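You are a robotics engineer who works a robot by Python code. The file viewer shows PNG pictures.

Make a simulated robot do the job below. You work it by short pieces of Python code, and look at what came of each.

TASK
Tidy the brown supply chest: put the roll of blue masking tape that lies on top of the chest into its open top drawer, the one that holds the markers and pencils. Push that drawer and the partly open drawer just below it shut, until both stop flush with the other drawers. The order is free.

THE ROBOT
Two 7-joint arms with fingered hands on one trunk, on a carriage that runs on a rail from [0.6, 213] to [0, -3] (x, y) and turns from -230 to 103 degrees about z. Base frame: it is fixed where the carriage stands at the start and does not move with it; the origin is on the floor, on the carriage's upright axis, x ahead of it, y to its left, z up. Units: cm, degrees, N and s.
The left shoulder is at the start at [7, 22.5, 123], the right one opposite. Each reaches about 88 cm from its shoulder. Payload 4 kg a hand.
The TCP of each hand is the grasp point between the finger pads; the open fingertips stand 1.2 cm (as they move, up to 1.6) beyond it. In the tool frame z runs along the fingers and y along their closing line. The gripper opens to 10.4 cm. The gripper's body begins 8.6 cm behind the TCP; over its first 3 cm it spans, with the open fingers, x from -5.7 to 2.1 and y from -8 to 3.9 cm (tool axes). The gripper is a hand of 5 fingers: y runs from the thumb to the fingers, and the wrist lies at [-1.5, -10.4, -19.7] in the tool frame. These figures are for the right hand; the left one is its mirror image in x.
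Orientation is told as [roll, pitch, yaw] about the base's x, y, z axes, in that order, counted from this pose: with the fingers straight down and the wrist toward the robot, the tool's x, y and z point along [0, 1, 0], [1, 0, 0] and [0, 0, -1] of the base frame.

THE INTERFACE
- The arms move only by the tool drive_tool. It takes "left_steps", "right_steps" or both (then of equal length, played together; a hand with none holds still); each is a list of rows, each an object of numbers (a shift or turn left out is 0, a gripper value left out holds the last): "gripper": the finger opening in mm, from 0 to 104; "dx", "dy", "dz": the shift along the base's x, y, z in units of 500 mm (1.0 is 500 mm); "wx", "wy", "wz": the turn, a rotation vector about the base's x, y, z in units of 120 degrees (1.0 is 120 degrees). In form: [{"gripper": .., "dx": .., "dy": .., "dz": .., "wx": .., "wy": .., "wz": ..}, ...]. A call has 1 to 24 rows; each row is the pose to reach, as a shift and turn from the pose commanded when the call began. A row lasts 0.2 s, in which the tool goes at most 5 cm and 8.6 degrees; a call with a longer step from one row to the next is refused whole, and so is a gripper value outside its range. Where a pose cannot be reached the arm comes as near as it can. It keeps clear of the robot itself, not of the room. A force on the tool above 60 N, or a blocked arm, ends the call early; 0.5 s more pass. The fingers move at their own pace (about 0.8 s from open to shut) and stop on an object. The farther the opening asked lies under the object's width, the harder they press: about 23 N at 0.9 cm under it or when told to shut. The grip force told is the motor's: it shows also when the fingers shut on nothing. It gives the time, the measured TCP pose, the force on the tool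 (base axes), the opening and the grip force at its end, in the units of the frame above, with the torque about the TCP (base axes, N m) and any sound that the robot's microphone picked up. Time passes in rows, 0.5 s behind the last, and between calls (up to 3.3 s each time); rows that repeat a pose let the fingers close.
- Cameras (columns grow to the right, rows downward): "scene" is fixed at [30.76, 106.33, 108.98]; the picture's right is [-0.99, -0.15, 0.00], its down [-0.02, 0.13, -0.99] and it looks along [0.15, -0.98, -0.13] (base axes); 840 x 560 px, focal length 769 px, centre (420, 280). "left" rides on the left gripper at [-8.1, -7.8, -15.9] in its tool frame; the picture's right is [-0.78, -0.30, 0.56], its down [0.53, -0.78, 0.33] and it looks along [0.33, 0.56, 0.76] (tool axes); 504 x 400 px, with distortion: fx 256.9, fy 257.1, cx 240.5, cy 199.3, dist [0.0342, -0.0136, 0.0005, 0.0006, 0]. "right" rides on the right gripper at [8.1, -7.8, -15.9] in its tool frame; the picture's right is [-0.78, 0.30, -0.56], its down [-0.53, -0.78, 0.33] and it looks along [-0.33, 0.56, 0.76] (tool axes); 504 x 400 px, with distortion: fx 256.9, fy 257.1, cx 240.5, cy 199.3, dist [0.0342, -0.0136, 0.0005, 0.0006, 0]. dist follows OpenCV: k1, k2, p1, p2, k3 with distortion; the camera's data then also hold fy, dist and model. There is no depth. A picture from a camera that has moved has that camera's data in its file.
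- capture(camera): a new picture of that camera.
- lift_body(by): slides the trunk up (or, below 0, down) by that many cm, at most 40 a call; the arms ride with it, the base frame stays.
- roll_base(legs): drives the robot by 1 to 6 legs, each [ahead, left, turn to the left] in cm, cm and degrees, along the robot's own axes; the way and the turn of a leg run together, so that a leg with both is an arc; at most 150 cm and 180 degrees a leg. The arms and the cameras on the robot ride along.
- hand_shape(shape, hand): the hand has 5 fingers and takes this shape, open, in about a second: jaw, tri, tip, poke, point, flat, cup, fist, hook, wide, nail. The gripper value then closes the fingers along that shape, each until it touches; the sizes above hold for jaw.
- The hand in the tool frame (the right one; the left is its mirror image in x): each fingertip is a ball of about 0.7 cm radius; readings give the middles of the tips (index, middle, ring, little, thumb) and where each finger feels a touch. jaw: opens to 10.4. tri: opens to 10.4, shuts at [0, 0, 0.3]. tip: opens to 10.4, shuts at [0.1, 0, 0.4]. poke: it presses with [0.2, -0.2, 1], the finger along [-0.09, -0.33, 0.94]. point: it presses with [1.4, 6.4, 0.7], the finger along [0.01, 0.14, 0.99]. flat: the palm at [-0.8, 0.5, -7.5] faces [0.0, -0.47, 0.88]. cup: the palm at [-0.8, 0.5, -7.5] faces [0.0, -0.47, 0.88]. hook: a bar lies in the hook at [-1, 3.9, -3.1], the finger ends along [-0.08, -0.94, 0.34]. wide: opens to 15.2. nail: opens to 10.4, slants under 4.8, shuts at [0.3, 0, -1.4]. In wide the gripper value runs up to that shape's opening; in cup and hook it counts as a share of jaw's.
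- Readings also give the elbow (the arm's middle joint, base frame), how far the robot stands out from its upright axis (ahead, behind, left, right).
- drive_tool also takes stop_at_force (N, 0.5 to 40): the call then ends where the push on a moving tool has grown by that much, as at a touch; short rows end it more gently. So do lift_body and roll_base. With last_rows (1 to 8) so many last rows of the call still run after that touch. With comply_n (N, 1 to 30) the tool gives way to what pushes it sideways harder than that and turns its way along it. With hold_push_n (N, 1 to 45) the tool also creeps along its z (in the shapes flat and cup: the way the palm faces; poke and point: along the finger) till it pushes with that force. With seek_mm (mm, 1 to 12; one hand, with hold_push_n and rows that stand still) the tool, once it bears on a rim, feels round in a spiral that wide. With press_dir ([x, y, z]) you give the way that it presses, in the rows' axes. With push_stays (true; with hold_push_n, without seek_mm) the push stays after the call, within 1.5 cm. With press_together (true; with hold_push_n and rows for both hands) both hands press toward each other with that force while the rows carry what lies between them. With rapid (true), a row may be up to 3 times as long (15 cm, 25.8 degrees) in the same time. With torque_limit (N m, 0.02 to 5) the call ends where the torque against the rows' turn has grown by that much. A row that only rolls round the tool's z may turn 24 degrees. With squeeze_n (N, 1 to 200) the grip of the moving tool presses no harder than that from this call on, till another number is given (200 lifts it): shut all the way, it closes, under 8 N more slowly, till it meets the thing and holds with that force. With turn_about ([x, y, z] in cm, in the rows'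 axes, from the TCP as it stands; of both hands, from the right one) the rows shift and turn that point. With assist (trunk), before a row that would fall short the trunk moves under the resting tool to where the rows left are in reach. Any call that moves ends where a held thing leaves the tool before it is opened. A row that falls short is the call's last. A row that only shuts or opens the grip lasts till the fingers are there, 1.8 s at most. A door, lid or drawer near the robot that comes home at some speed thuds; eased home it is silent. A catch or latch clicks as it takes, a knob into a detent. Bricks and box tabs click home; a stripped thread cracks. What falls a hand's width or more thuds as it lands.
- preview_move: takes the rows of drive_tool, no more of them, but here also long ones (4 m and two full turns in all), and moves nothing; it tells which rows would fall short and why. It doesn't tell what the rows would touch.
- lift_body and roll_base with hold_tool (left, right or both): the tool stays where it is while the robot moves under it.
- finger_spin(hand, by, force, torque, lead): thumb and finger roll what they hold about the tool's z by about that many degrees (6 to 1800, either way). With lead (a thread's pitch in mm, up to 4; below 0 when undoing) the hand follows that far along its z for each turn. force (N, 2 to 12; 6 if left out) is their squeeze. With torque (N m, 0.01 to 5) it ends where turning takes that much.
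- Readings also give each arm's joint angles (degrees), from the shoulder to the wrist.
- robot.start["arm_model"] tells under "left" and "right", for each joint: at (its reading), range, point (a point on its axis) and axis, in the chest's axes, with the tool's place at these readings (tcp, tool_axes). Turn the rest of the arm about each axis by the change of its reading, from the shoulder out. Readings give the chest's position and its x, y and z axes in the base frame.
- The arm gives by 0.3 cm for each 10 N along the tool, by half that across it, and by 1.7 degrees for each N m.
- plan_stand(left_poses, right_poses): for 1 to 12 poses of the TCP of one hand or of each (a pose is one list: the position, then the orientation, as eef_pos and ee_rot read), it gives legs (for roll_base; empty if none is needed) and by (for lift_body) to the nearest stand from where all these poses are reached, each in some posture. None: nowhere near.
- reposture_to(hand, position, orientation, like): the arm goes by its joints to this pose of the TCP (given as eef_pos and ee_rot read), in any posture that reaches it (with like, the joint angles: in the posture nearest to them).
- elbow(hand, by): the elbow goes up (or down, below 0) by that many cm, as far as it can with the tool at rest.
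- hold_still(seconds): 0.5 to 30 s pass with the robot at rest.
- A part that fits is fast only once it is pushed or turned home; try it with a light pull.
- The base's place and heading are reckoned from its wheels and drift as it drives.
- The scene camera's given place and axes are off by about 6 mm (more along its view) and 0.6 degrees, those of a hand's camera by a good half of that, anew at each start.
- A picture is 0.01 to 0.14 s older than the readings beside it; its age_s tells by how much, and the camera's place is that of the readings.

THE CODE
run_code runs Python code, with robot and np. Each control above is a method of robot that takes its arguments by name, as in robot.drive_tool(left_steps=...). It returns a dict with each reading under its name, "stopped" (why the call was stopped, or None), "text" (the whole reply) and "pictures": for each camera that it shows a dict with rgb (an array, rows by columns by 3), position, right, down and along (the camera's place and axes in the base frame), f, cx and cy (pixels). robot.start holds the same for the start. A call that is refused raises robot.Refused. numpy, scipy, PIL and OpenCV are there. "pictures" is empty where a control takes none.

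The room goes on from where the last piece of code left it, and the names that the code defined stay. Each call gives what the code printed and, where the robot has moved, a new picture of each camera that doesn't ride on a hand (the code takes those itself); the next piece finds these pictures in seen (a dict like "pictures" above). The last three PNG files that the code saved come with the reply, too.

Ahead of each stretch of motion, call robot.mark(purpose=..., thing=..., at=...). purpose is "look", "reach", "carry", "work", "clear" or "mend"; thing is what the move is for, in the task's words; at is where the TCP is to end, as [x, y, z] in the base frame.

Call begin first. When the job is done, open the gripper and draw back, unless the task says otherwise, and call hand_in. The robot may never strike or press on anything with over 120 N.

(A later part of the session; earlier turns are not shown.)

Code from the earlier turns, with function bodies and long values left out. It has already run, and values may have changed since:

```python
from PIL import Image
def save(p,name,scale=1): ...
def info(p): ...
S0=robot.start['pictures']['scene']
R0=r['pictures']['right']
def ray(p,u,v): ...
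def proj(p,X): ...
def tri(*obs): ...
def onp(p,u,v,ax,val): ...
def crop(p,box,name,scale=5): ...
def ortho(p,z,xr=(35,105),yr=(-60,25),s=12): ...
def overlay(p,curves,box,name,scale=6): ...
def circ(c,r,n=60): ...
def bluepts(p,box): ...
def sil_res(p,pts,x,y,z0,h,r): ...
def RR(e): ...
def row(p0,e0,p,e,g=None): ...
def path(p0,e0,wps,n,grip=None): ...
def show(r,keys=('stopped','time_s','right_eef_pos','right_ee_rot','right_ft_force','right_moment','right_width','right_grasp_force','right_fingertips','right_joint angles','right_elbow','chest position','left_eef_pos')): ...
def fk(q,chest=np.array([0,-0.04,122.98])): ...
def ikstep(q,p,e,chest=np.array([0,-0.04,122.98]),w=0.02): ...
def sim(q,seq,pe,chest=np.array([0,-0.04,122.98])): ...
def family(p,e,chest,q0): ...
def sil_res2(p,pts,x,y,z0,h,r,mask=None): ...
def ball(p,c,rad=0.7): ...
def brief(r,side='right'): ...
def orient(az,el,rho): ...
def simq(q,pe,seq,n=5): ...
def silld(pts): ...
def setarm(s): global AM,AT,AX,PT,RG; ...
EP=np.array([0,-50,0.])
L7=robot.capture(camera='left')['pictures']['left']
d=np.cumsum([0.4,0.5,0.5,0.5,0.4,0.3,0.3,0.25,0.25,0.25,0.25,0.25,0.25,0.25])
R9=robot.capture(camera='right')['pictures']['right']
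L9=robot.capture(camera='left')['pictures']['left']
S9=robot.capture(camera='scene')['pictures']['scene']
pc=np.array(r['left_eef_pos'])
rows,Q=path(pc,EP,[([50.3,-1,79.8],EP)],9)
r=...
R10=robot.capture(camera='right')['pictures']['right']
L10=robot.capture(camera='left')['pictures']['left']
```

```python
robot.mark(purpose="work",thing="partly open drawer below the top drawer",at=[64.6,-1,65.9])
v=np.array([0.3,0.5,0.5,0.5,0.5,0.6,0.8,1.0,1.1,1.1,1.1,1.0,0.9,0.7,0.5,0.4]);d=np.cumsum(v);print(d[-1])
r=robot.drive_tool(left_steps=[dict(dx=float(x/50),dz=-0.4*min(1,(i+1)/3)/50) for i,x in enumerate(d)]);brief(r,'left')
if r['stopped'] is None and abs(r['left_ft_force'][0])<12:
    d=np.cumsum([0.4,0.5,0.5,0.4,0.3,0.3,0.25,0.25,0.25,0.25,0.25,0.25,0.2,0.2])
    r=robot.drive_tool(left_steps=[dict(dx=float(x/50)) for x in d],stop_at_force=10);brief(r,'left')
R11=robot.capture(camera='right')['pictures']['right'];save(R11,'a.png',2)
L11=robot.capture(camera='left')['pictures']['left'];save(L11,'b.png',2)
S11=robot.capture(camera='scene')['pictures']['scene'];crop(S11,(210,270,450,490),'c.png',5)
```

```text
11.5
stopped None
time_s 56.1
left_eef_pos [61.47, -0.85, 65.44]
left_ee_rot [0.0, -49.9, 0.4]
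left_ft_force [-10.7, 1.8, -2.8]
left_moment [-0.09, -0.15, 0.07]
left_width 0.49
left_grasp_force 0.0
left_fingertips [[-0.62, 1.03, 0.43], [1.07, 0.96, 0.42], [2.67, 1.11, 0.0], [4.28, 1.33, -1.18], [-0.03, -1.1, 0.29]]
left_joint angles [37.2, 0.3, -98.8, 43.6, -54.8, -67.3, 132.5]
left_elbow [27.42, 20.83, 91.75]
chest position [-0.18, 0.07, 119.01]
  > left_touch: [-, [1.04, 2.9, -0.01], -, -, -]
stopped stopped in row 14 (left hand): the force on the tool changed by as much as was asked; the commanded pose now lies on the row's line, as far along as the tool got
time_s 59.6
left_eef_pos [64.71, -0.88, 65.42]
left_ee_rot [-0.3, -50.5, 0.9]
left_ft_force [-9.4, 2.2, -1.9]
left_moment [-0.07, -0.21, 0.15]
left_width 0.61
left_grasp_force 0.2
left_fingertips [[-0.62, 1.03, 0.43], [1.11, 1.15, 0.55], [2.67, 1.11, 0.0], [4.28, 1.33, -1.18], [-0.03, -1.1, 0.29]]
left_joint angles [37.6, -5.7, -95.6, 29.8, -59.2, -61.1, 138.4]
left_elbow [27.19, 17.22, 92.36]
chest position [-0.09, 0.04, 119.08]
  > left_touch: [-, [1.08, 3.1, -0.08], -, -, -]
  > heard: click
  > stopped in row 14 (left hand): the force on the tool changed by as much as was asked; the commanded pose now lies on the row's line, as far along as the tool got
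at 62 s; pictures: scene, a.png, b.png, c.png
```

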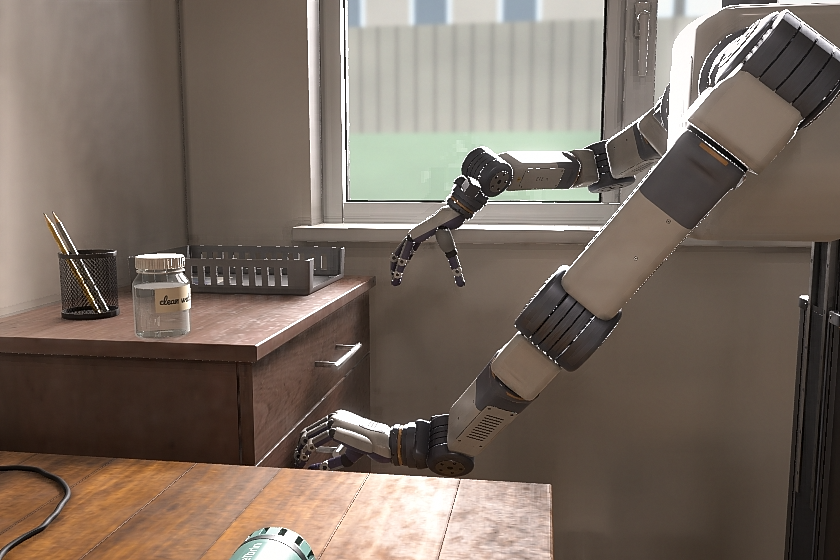

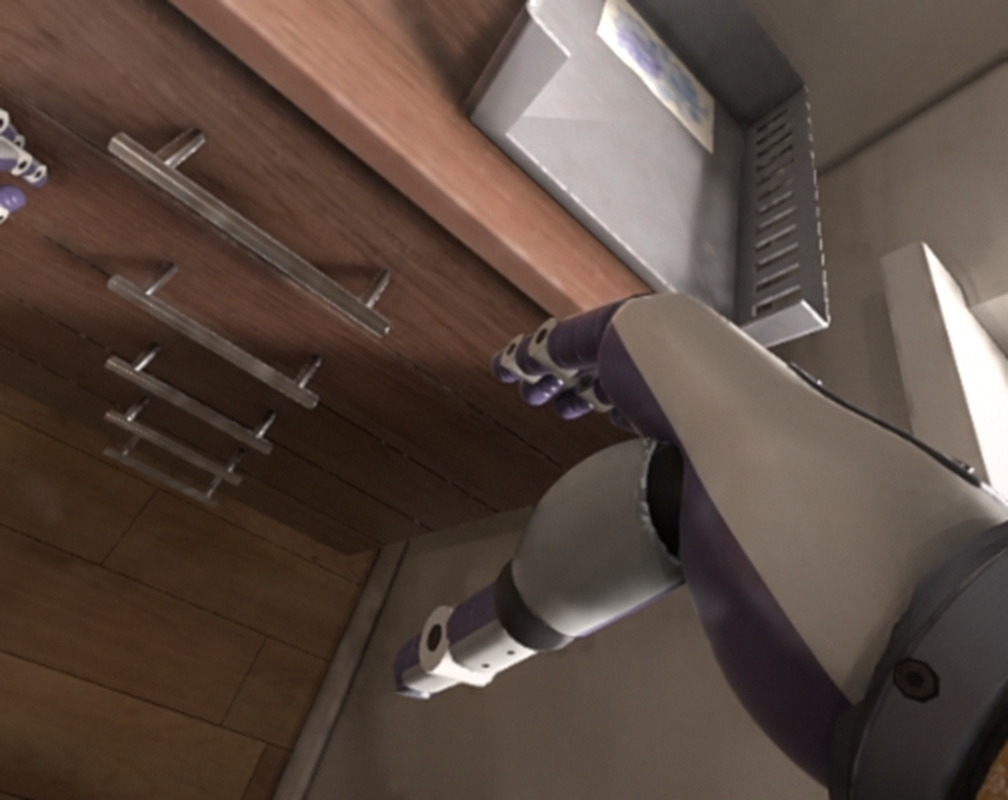

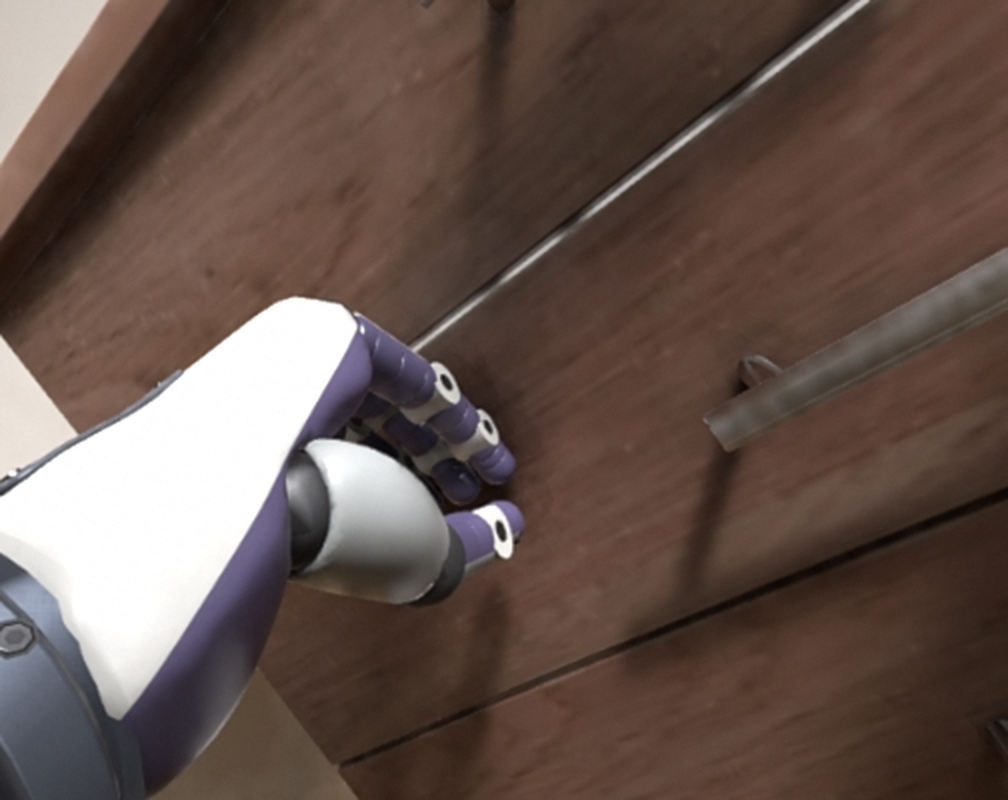

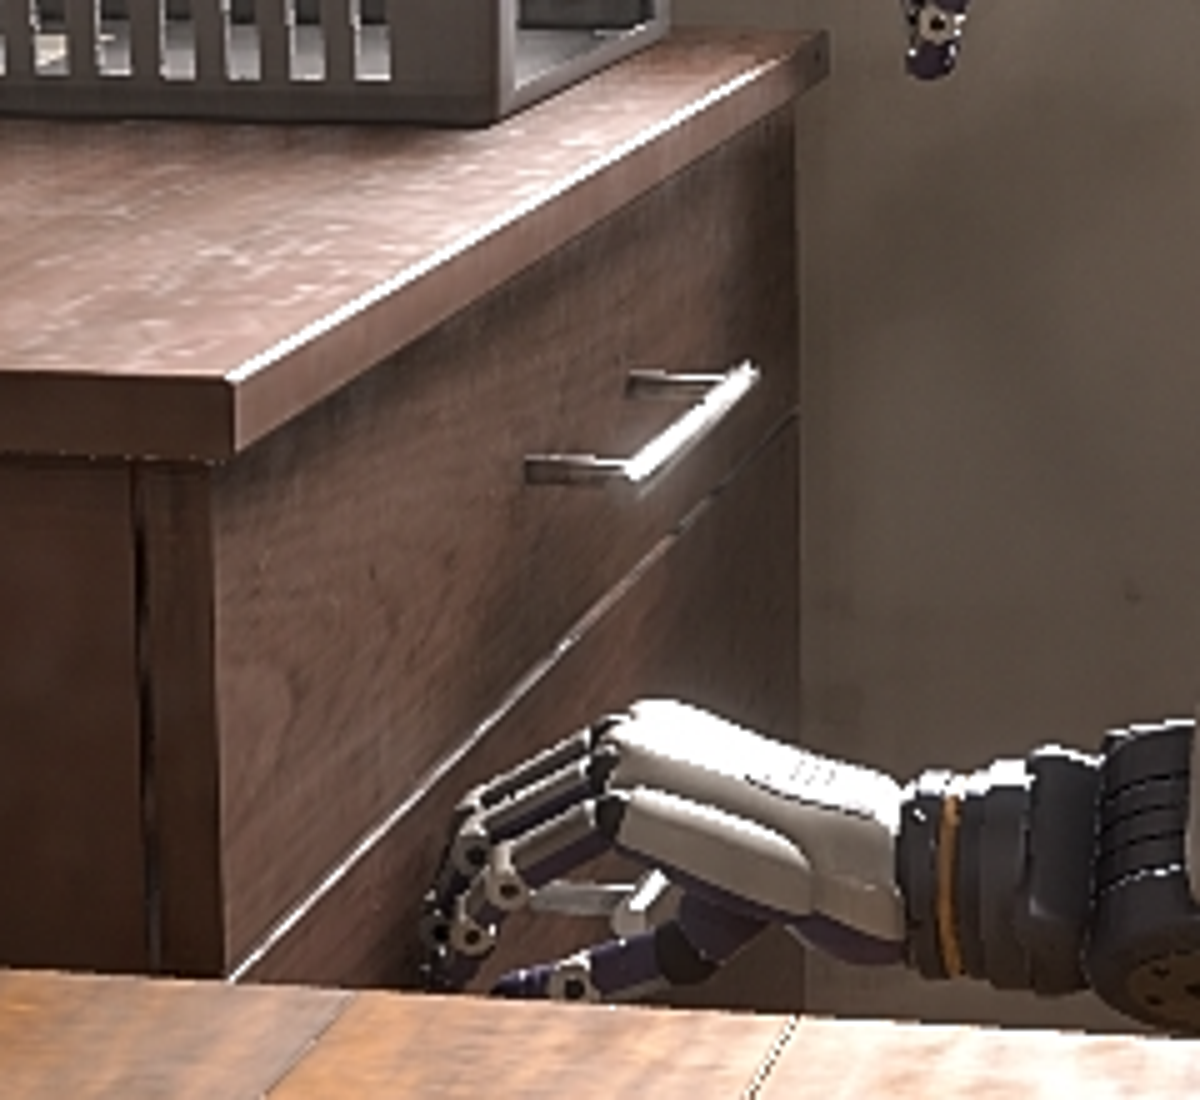

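```python
def handles(p,name,x=62.55):
    cv=[np.array([[xx,yy,z] for z in np.linspace(85,15,30)]) for xx,yy in [(x,-9.1),(x,-25.6),(66.3,-11.1),(66.3,-23.6)]]
    q=dict(p);q['rgb']=(255*(np.asarray(p['rgb'])/255.)**0.7).astype('uint8')
    overlay(q,cv,(40,50,210,265),name,6); crop(q,(40,50,210,265),name.replace('.png','_raw.png'),6)
handles(R11,'a.png')
q=dict(L11);q['rgb']=(255*(np.asarray(L11['rgb'])/255.)**0.6).astype('uint8');crop(q,(110,310,230,400),'c.png',8)
```

```text
at 62 s; pictures: a.png, a_raw.png, c.png
```

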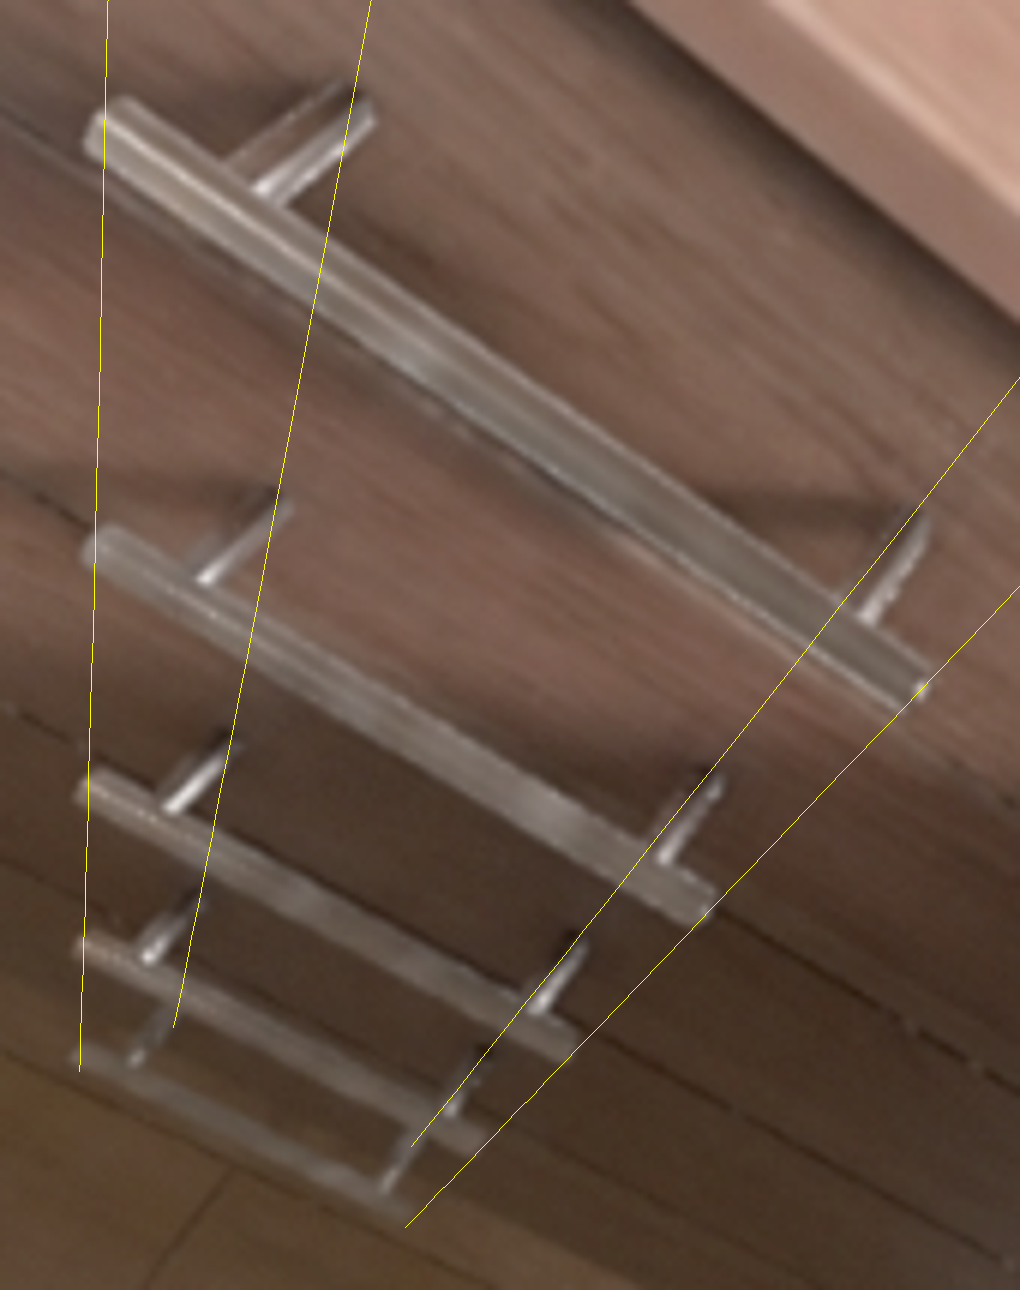

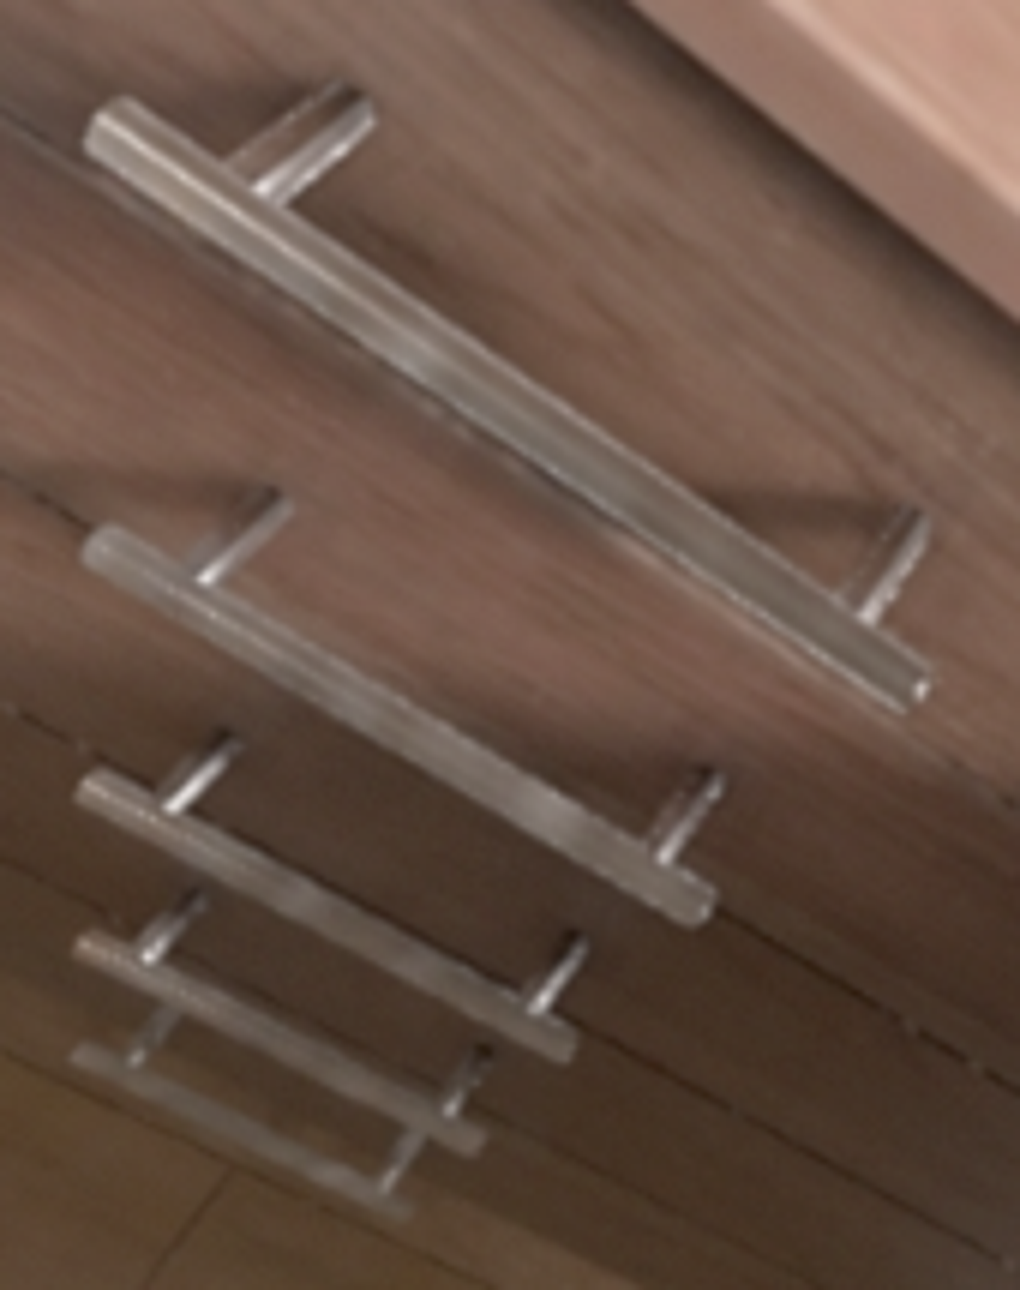

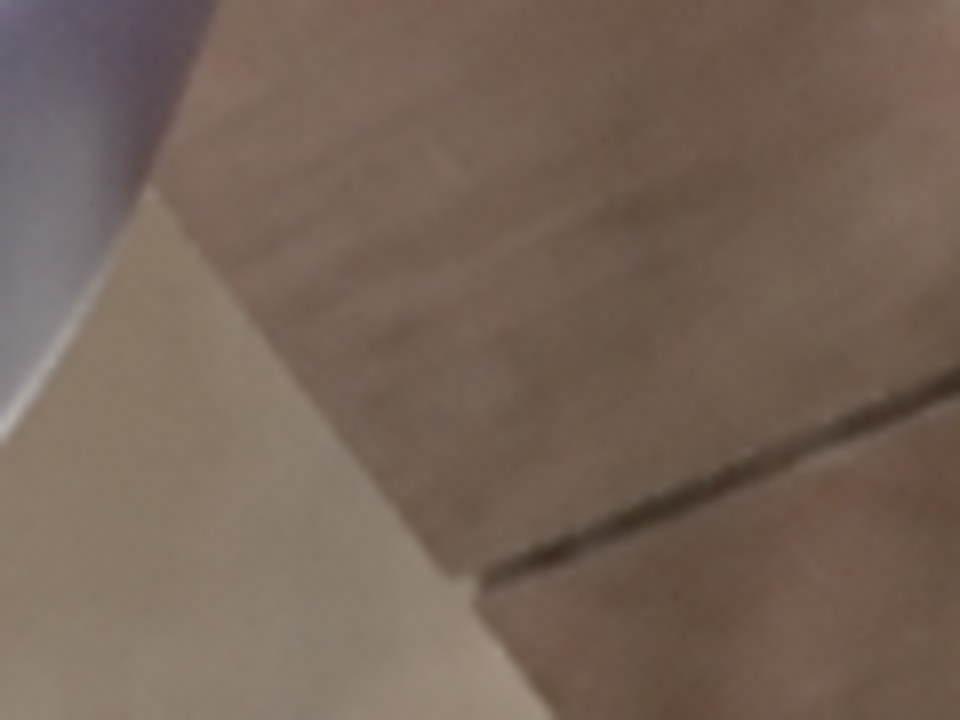

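```python
robot.mark(purpose="clear",thing="drawer below the top drawer",at=[46,-1,72])
pc=np.array(r['left_eef_pos'])
rows,Q=path(pc,EP,[([58,-0.9,66],EP),([46,-1,72],EP)],11,grip=lambda t:6 if t<0.3 else min(104,6+98*(t-0.3)/0.5))
r=robot.drive_tool(left_steps=rows);brief(r,'left')
R12=robot.capture(camera='right')['pictures']['right'];handles(R12,'a.png')
L12=robot.capture(camera='left')['pictures']['left'];q=dict(L12);q['rgb']=(255*(np.asarray(L12['rgb'])/255.)**0.7).astype('uint8');save(q,'b.png',2)
S12=robot.capture(camera='scene')['pictures']['scene']
a=Image.fromarray(np.asarray(S0['rgb']).astype('uint8')).crop((0,190,480,490)).resize((960,600));b=Image.fromarray(np.asarray(S12['rgb']).astype('uint8')).crop((0,190,480,490)).resize((960,600))
im=Image.new('RGB',(960,1200));im.paste(a,(0,0));im.paste(b,(0,600));im.save('c.png')
```

```text
max step 2.5 0.0
stopped None
time_s 65.5
left_eef_pos [46.5, -1.28, 72.12]
left_ee_rot [-0.4, -50.0, 0.4]
left_ft_force [0.7, -0.5, 0.3]
left_moment [-0.01, 0.03, -0.02]
left_width 9.52
left_grasp_force 0.1
left_fingertips [[-0.55, 5.92, 0.25], [1.13, 5.95, 0.43], [2.8, 5.91, 0.0], [4.27, 5.65, -1.88], [0.01, -5.87, 0.08]]
left_joint angles [28.2, 15.5, -97.4, 86.5, -60.1, -86.8, 110.3]
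left_elbow [22.48, 29.63, 89.43]
chest position [0.09, 0.03, 119.08]
at 69 s; pictures: scene, a_raw.png, b.png, c.png
```

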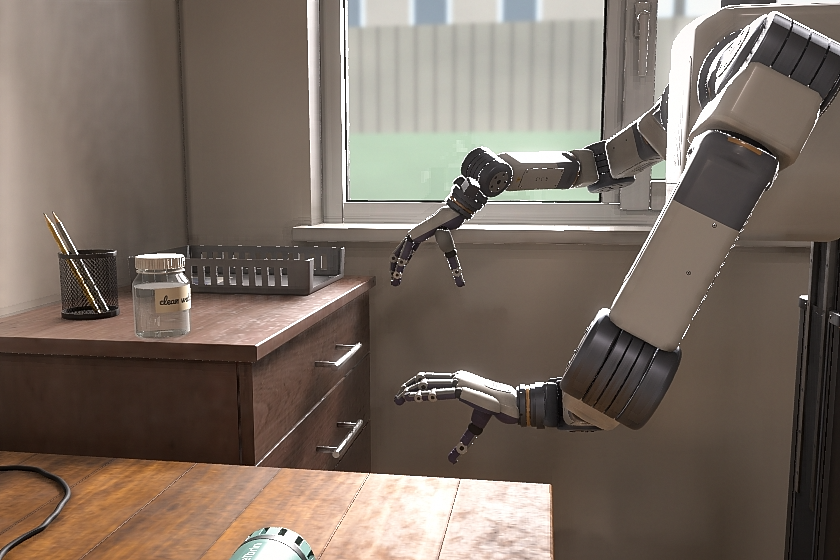

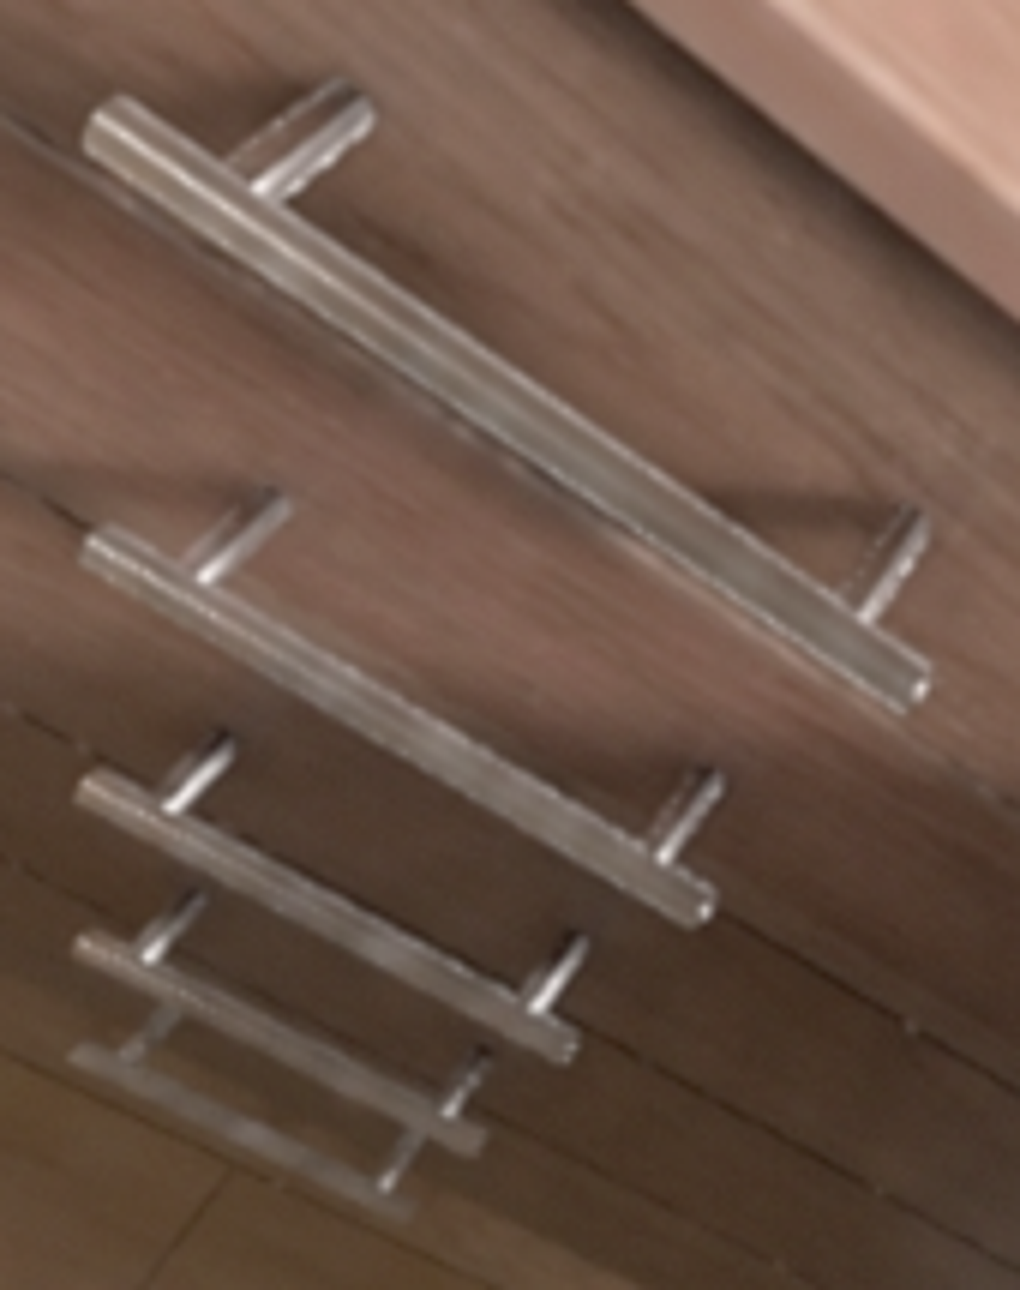

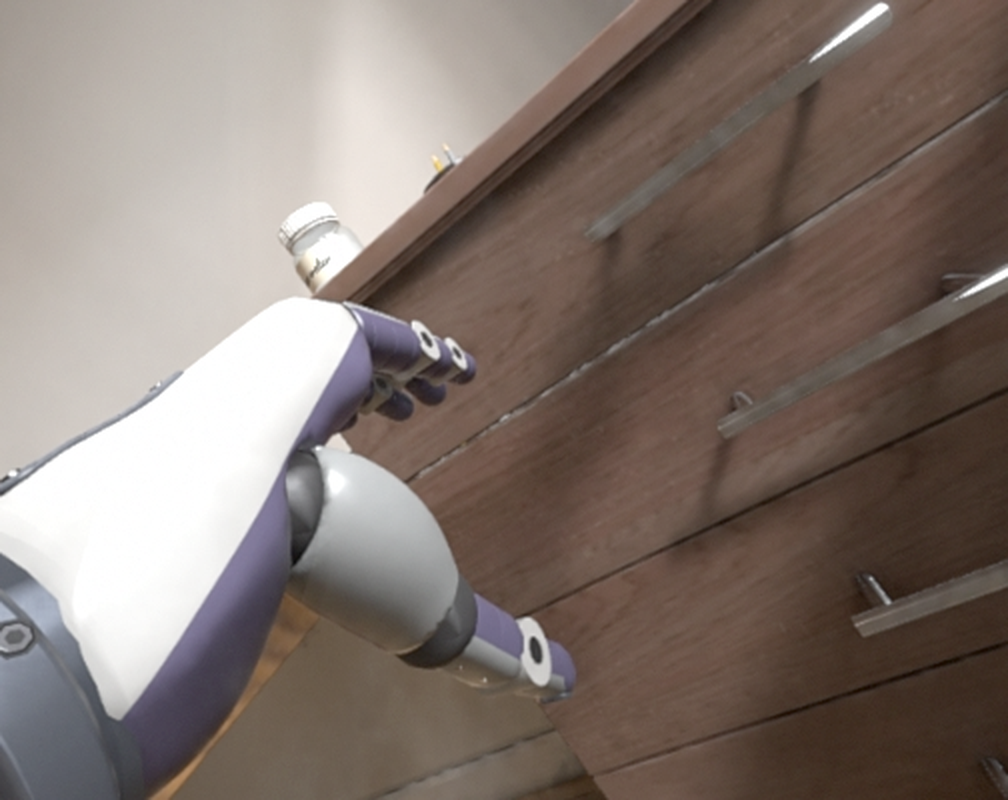

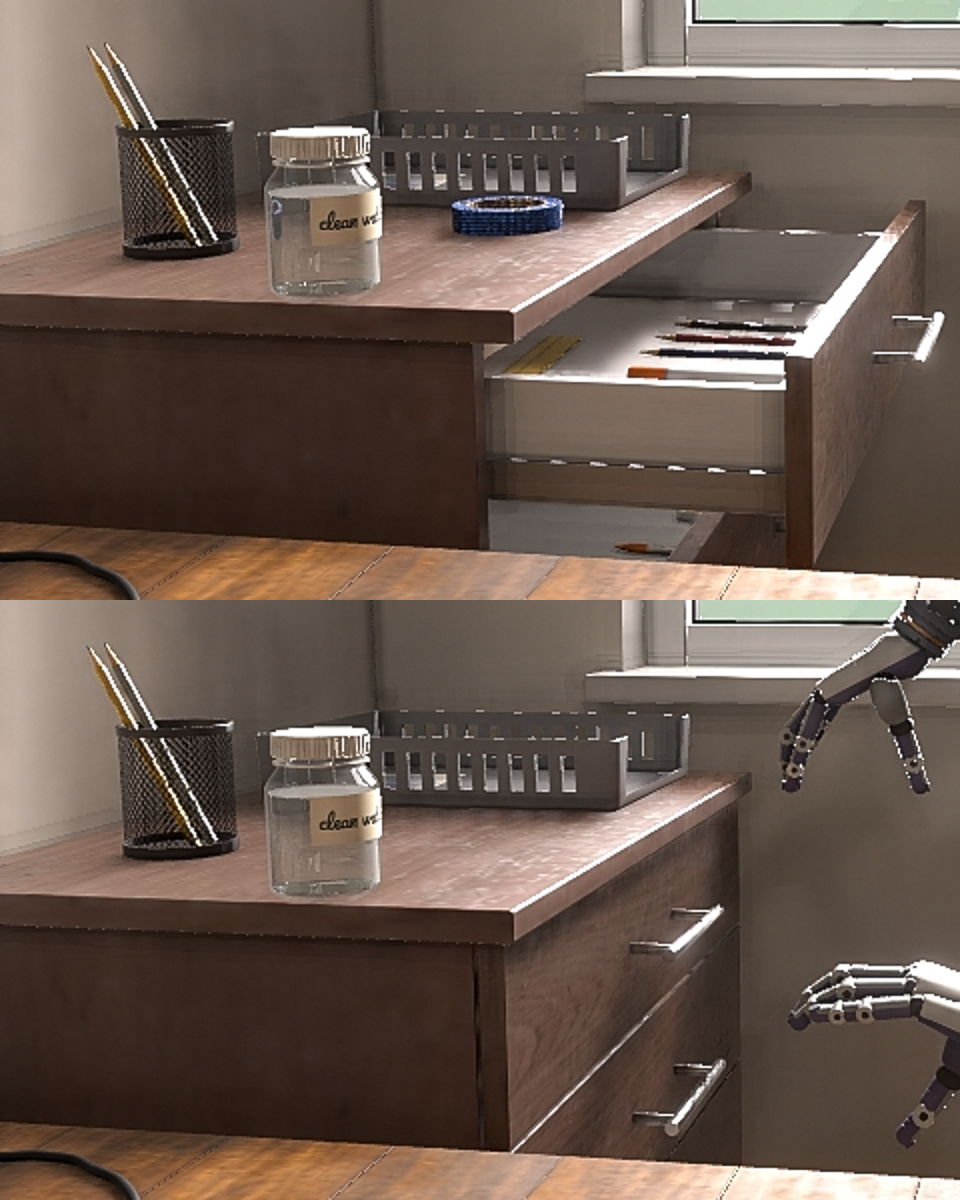

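Request:
hand_in()

```text
Handed in.
```

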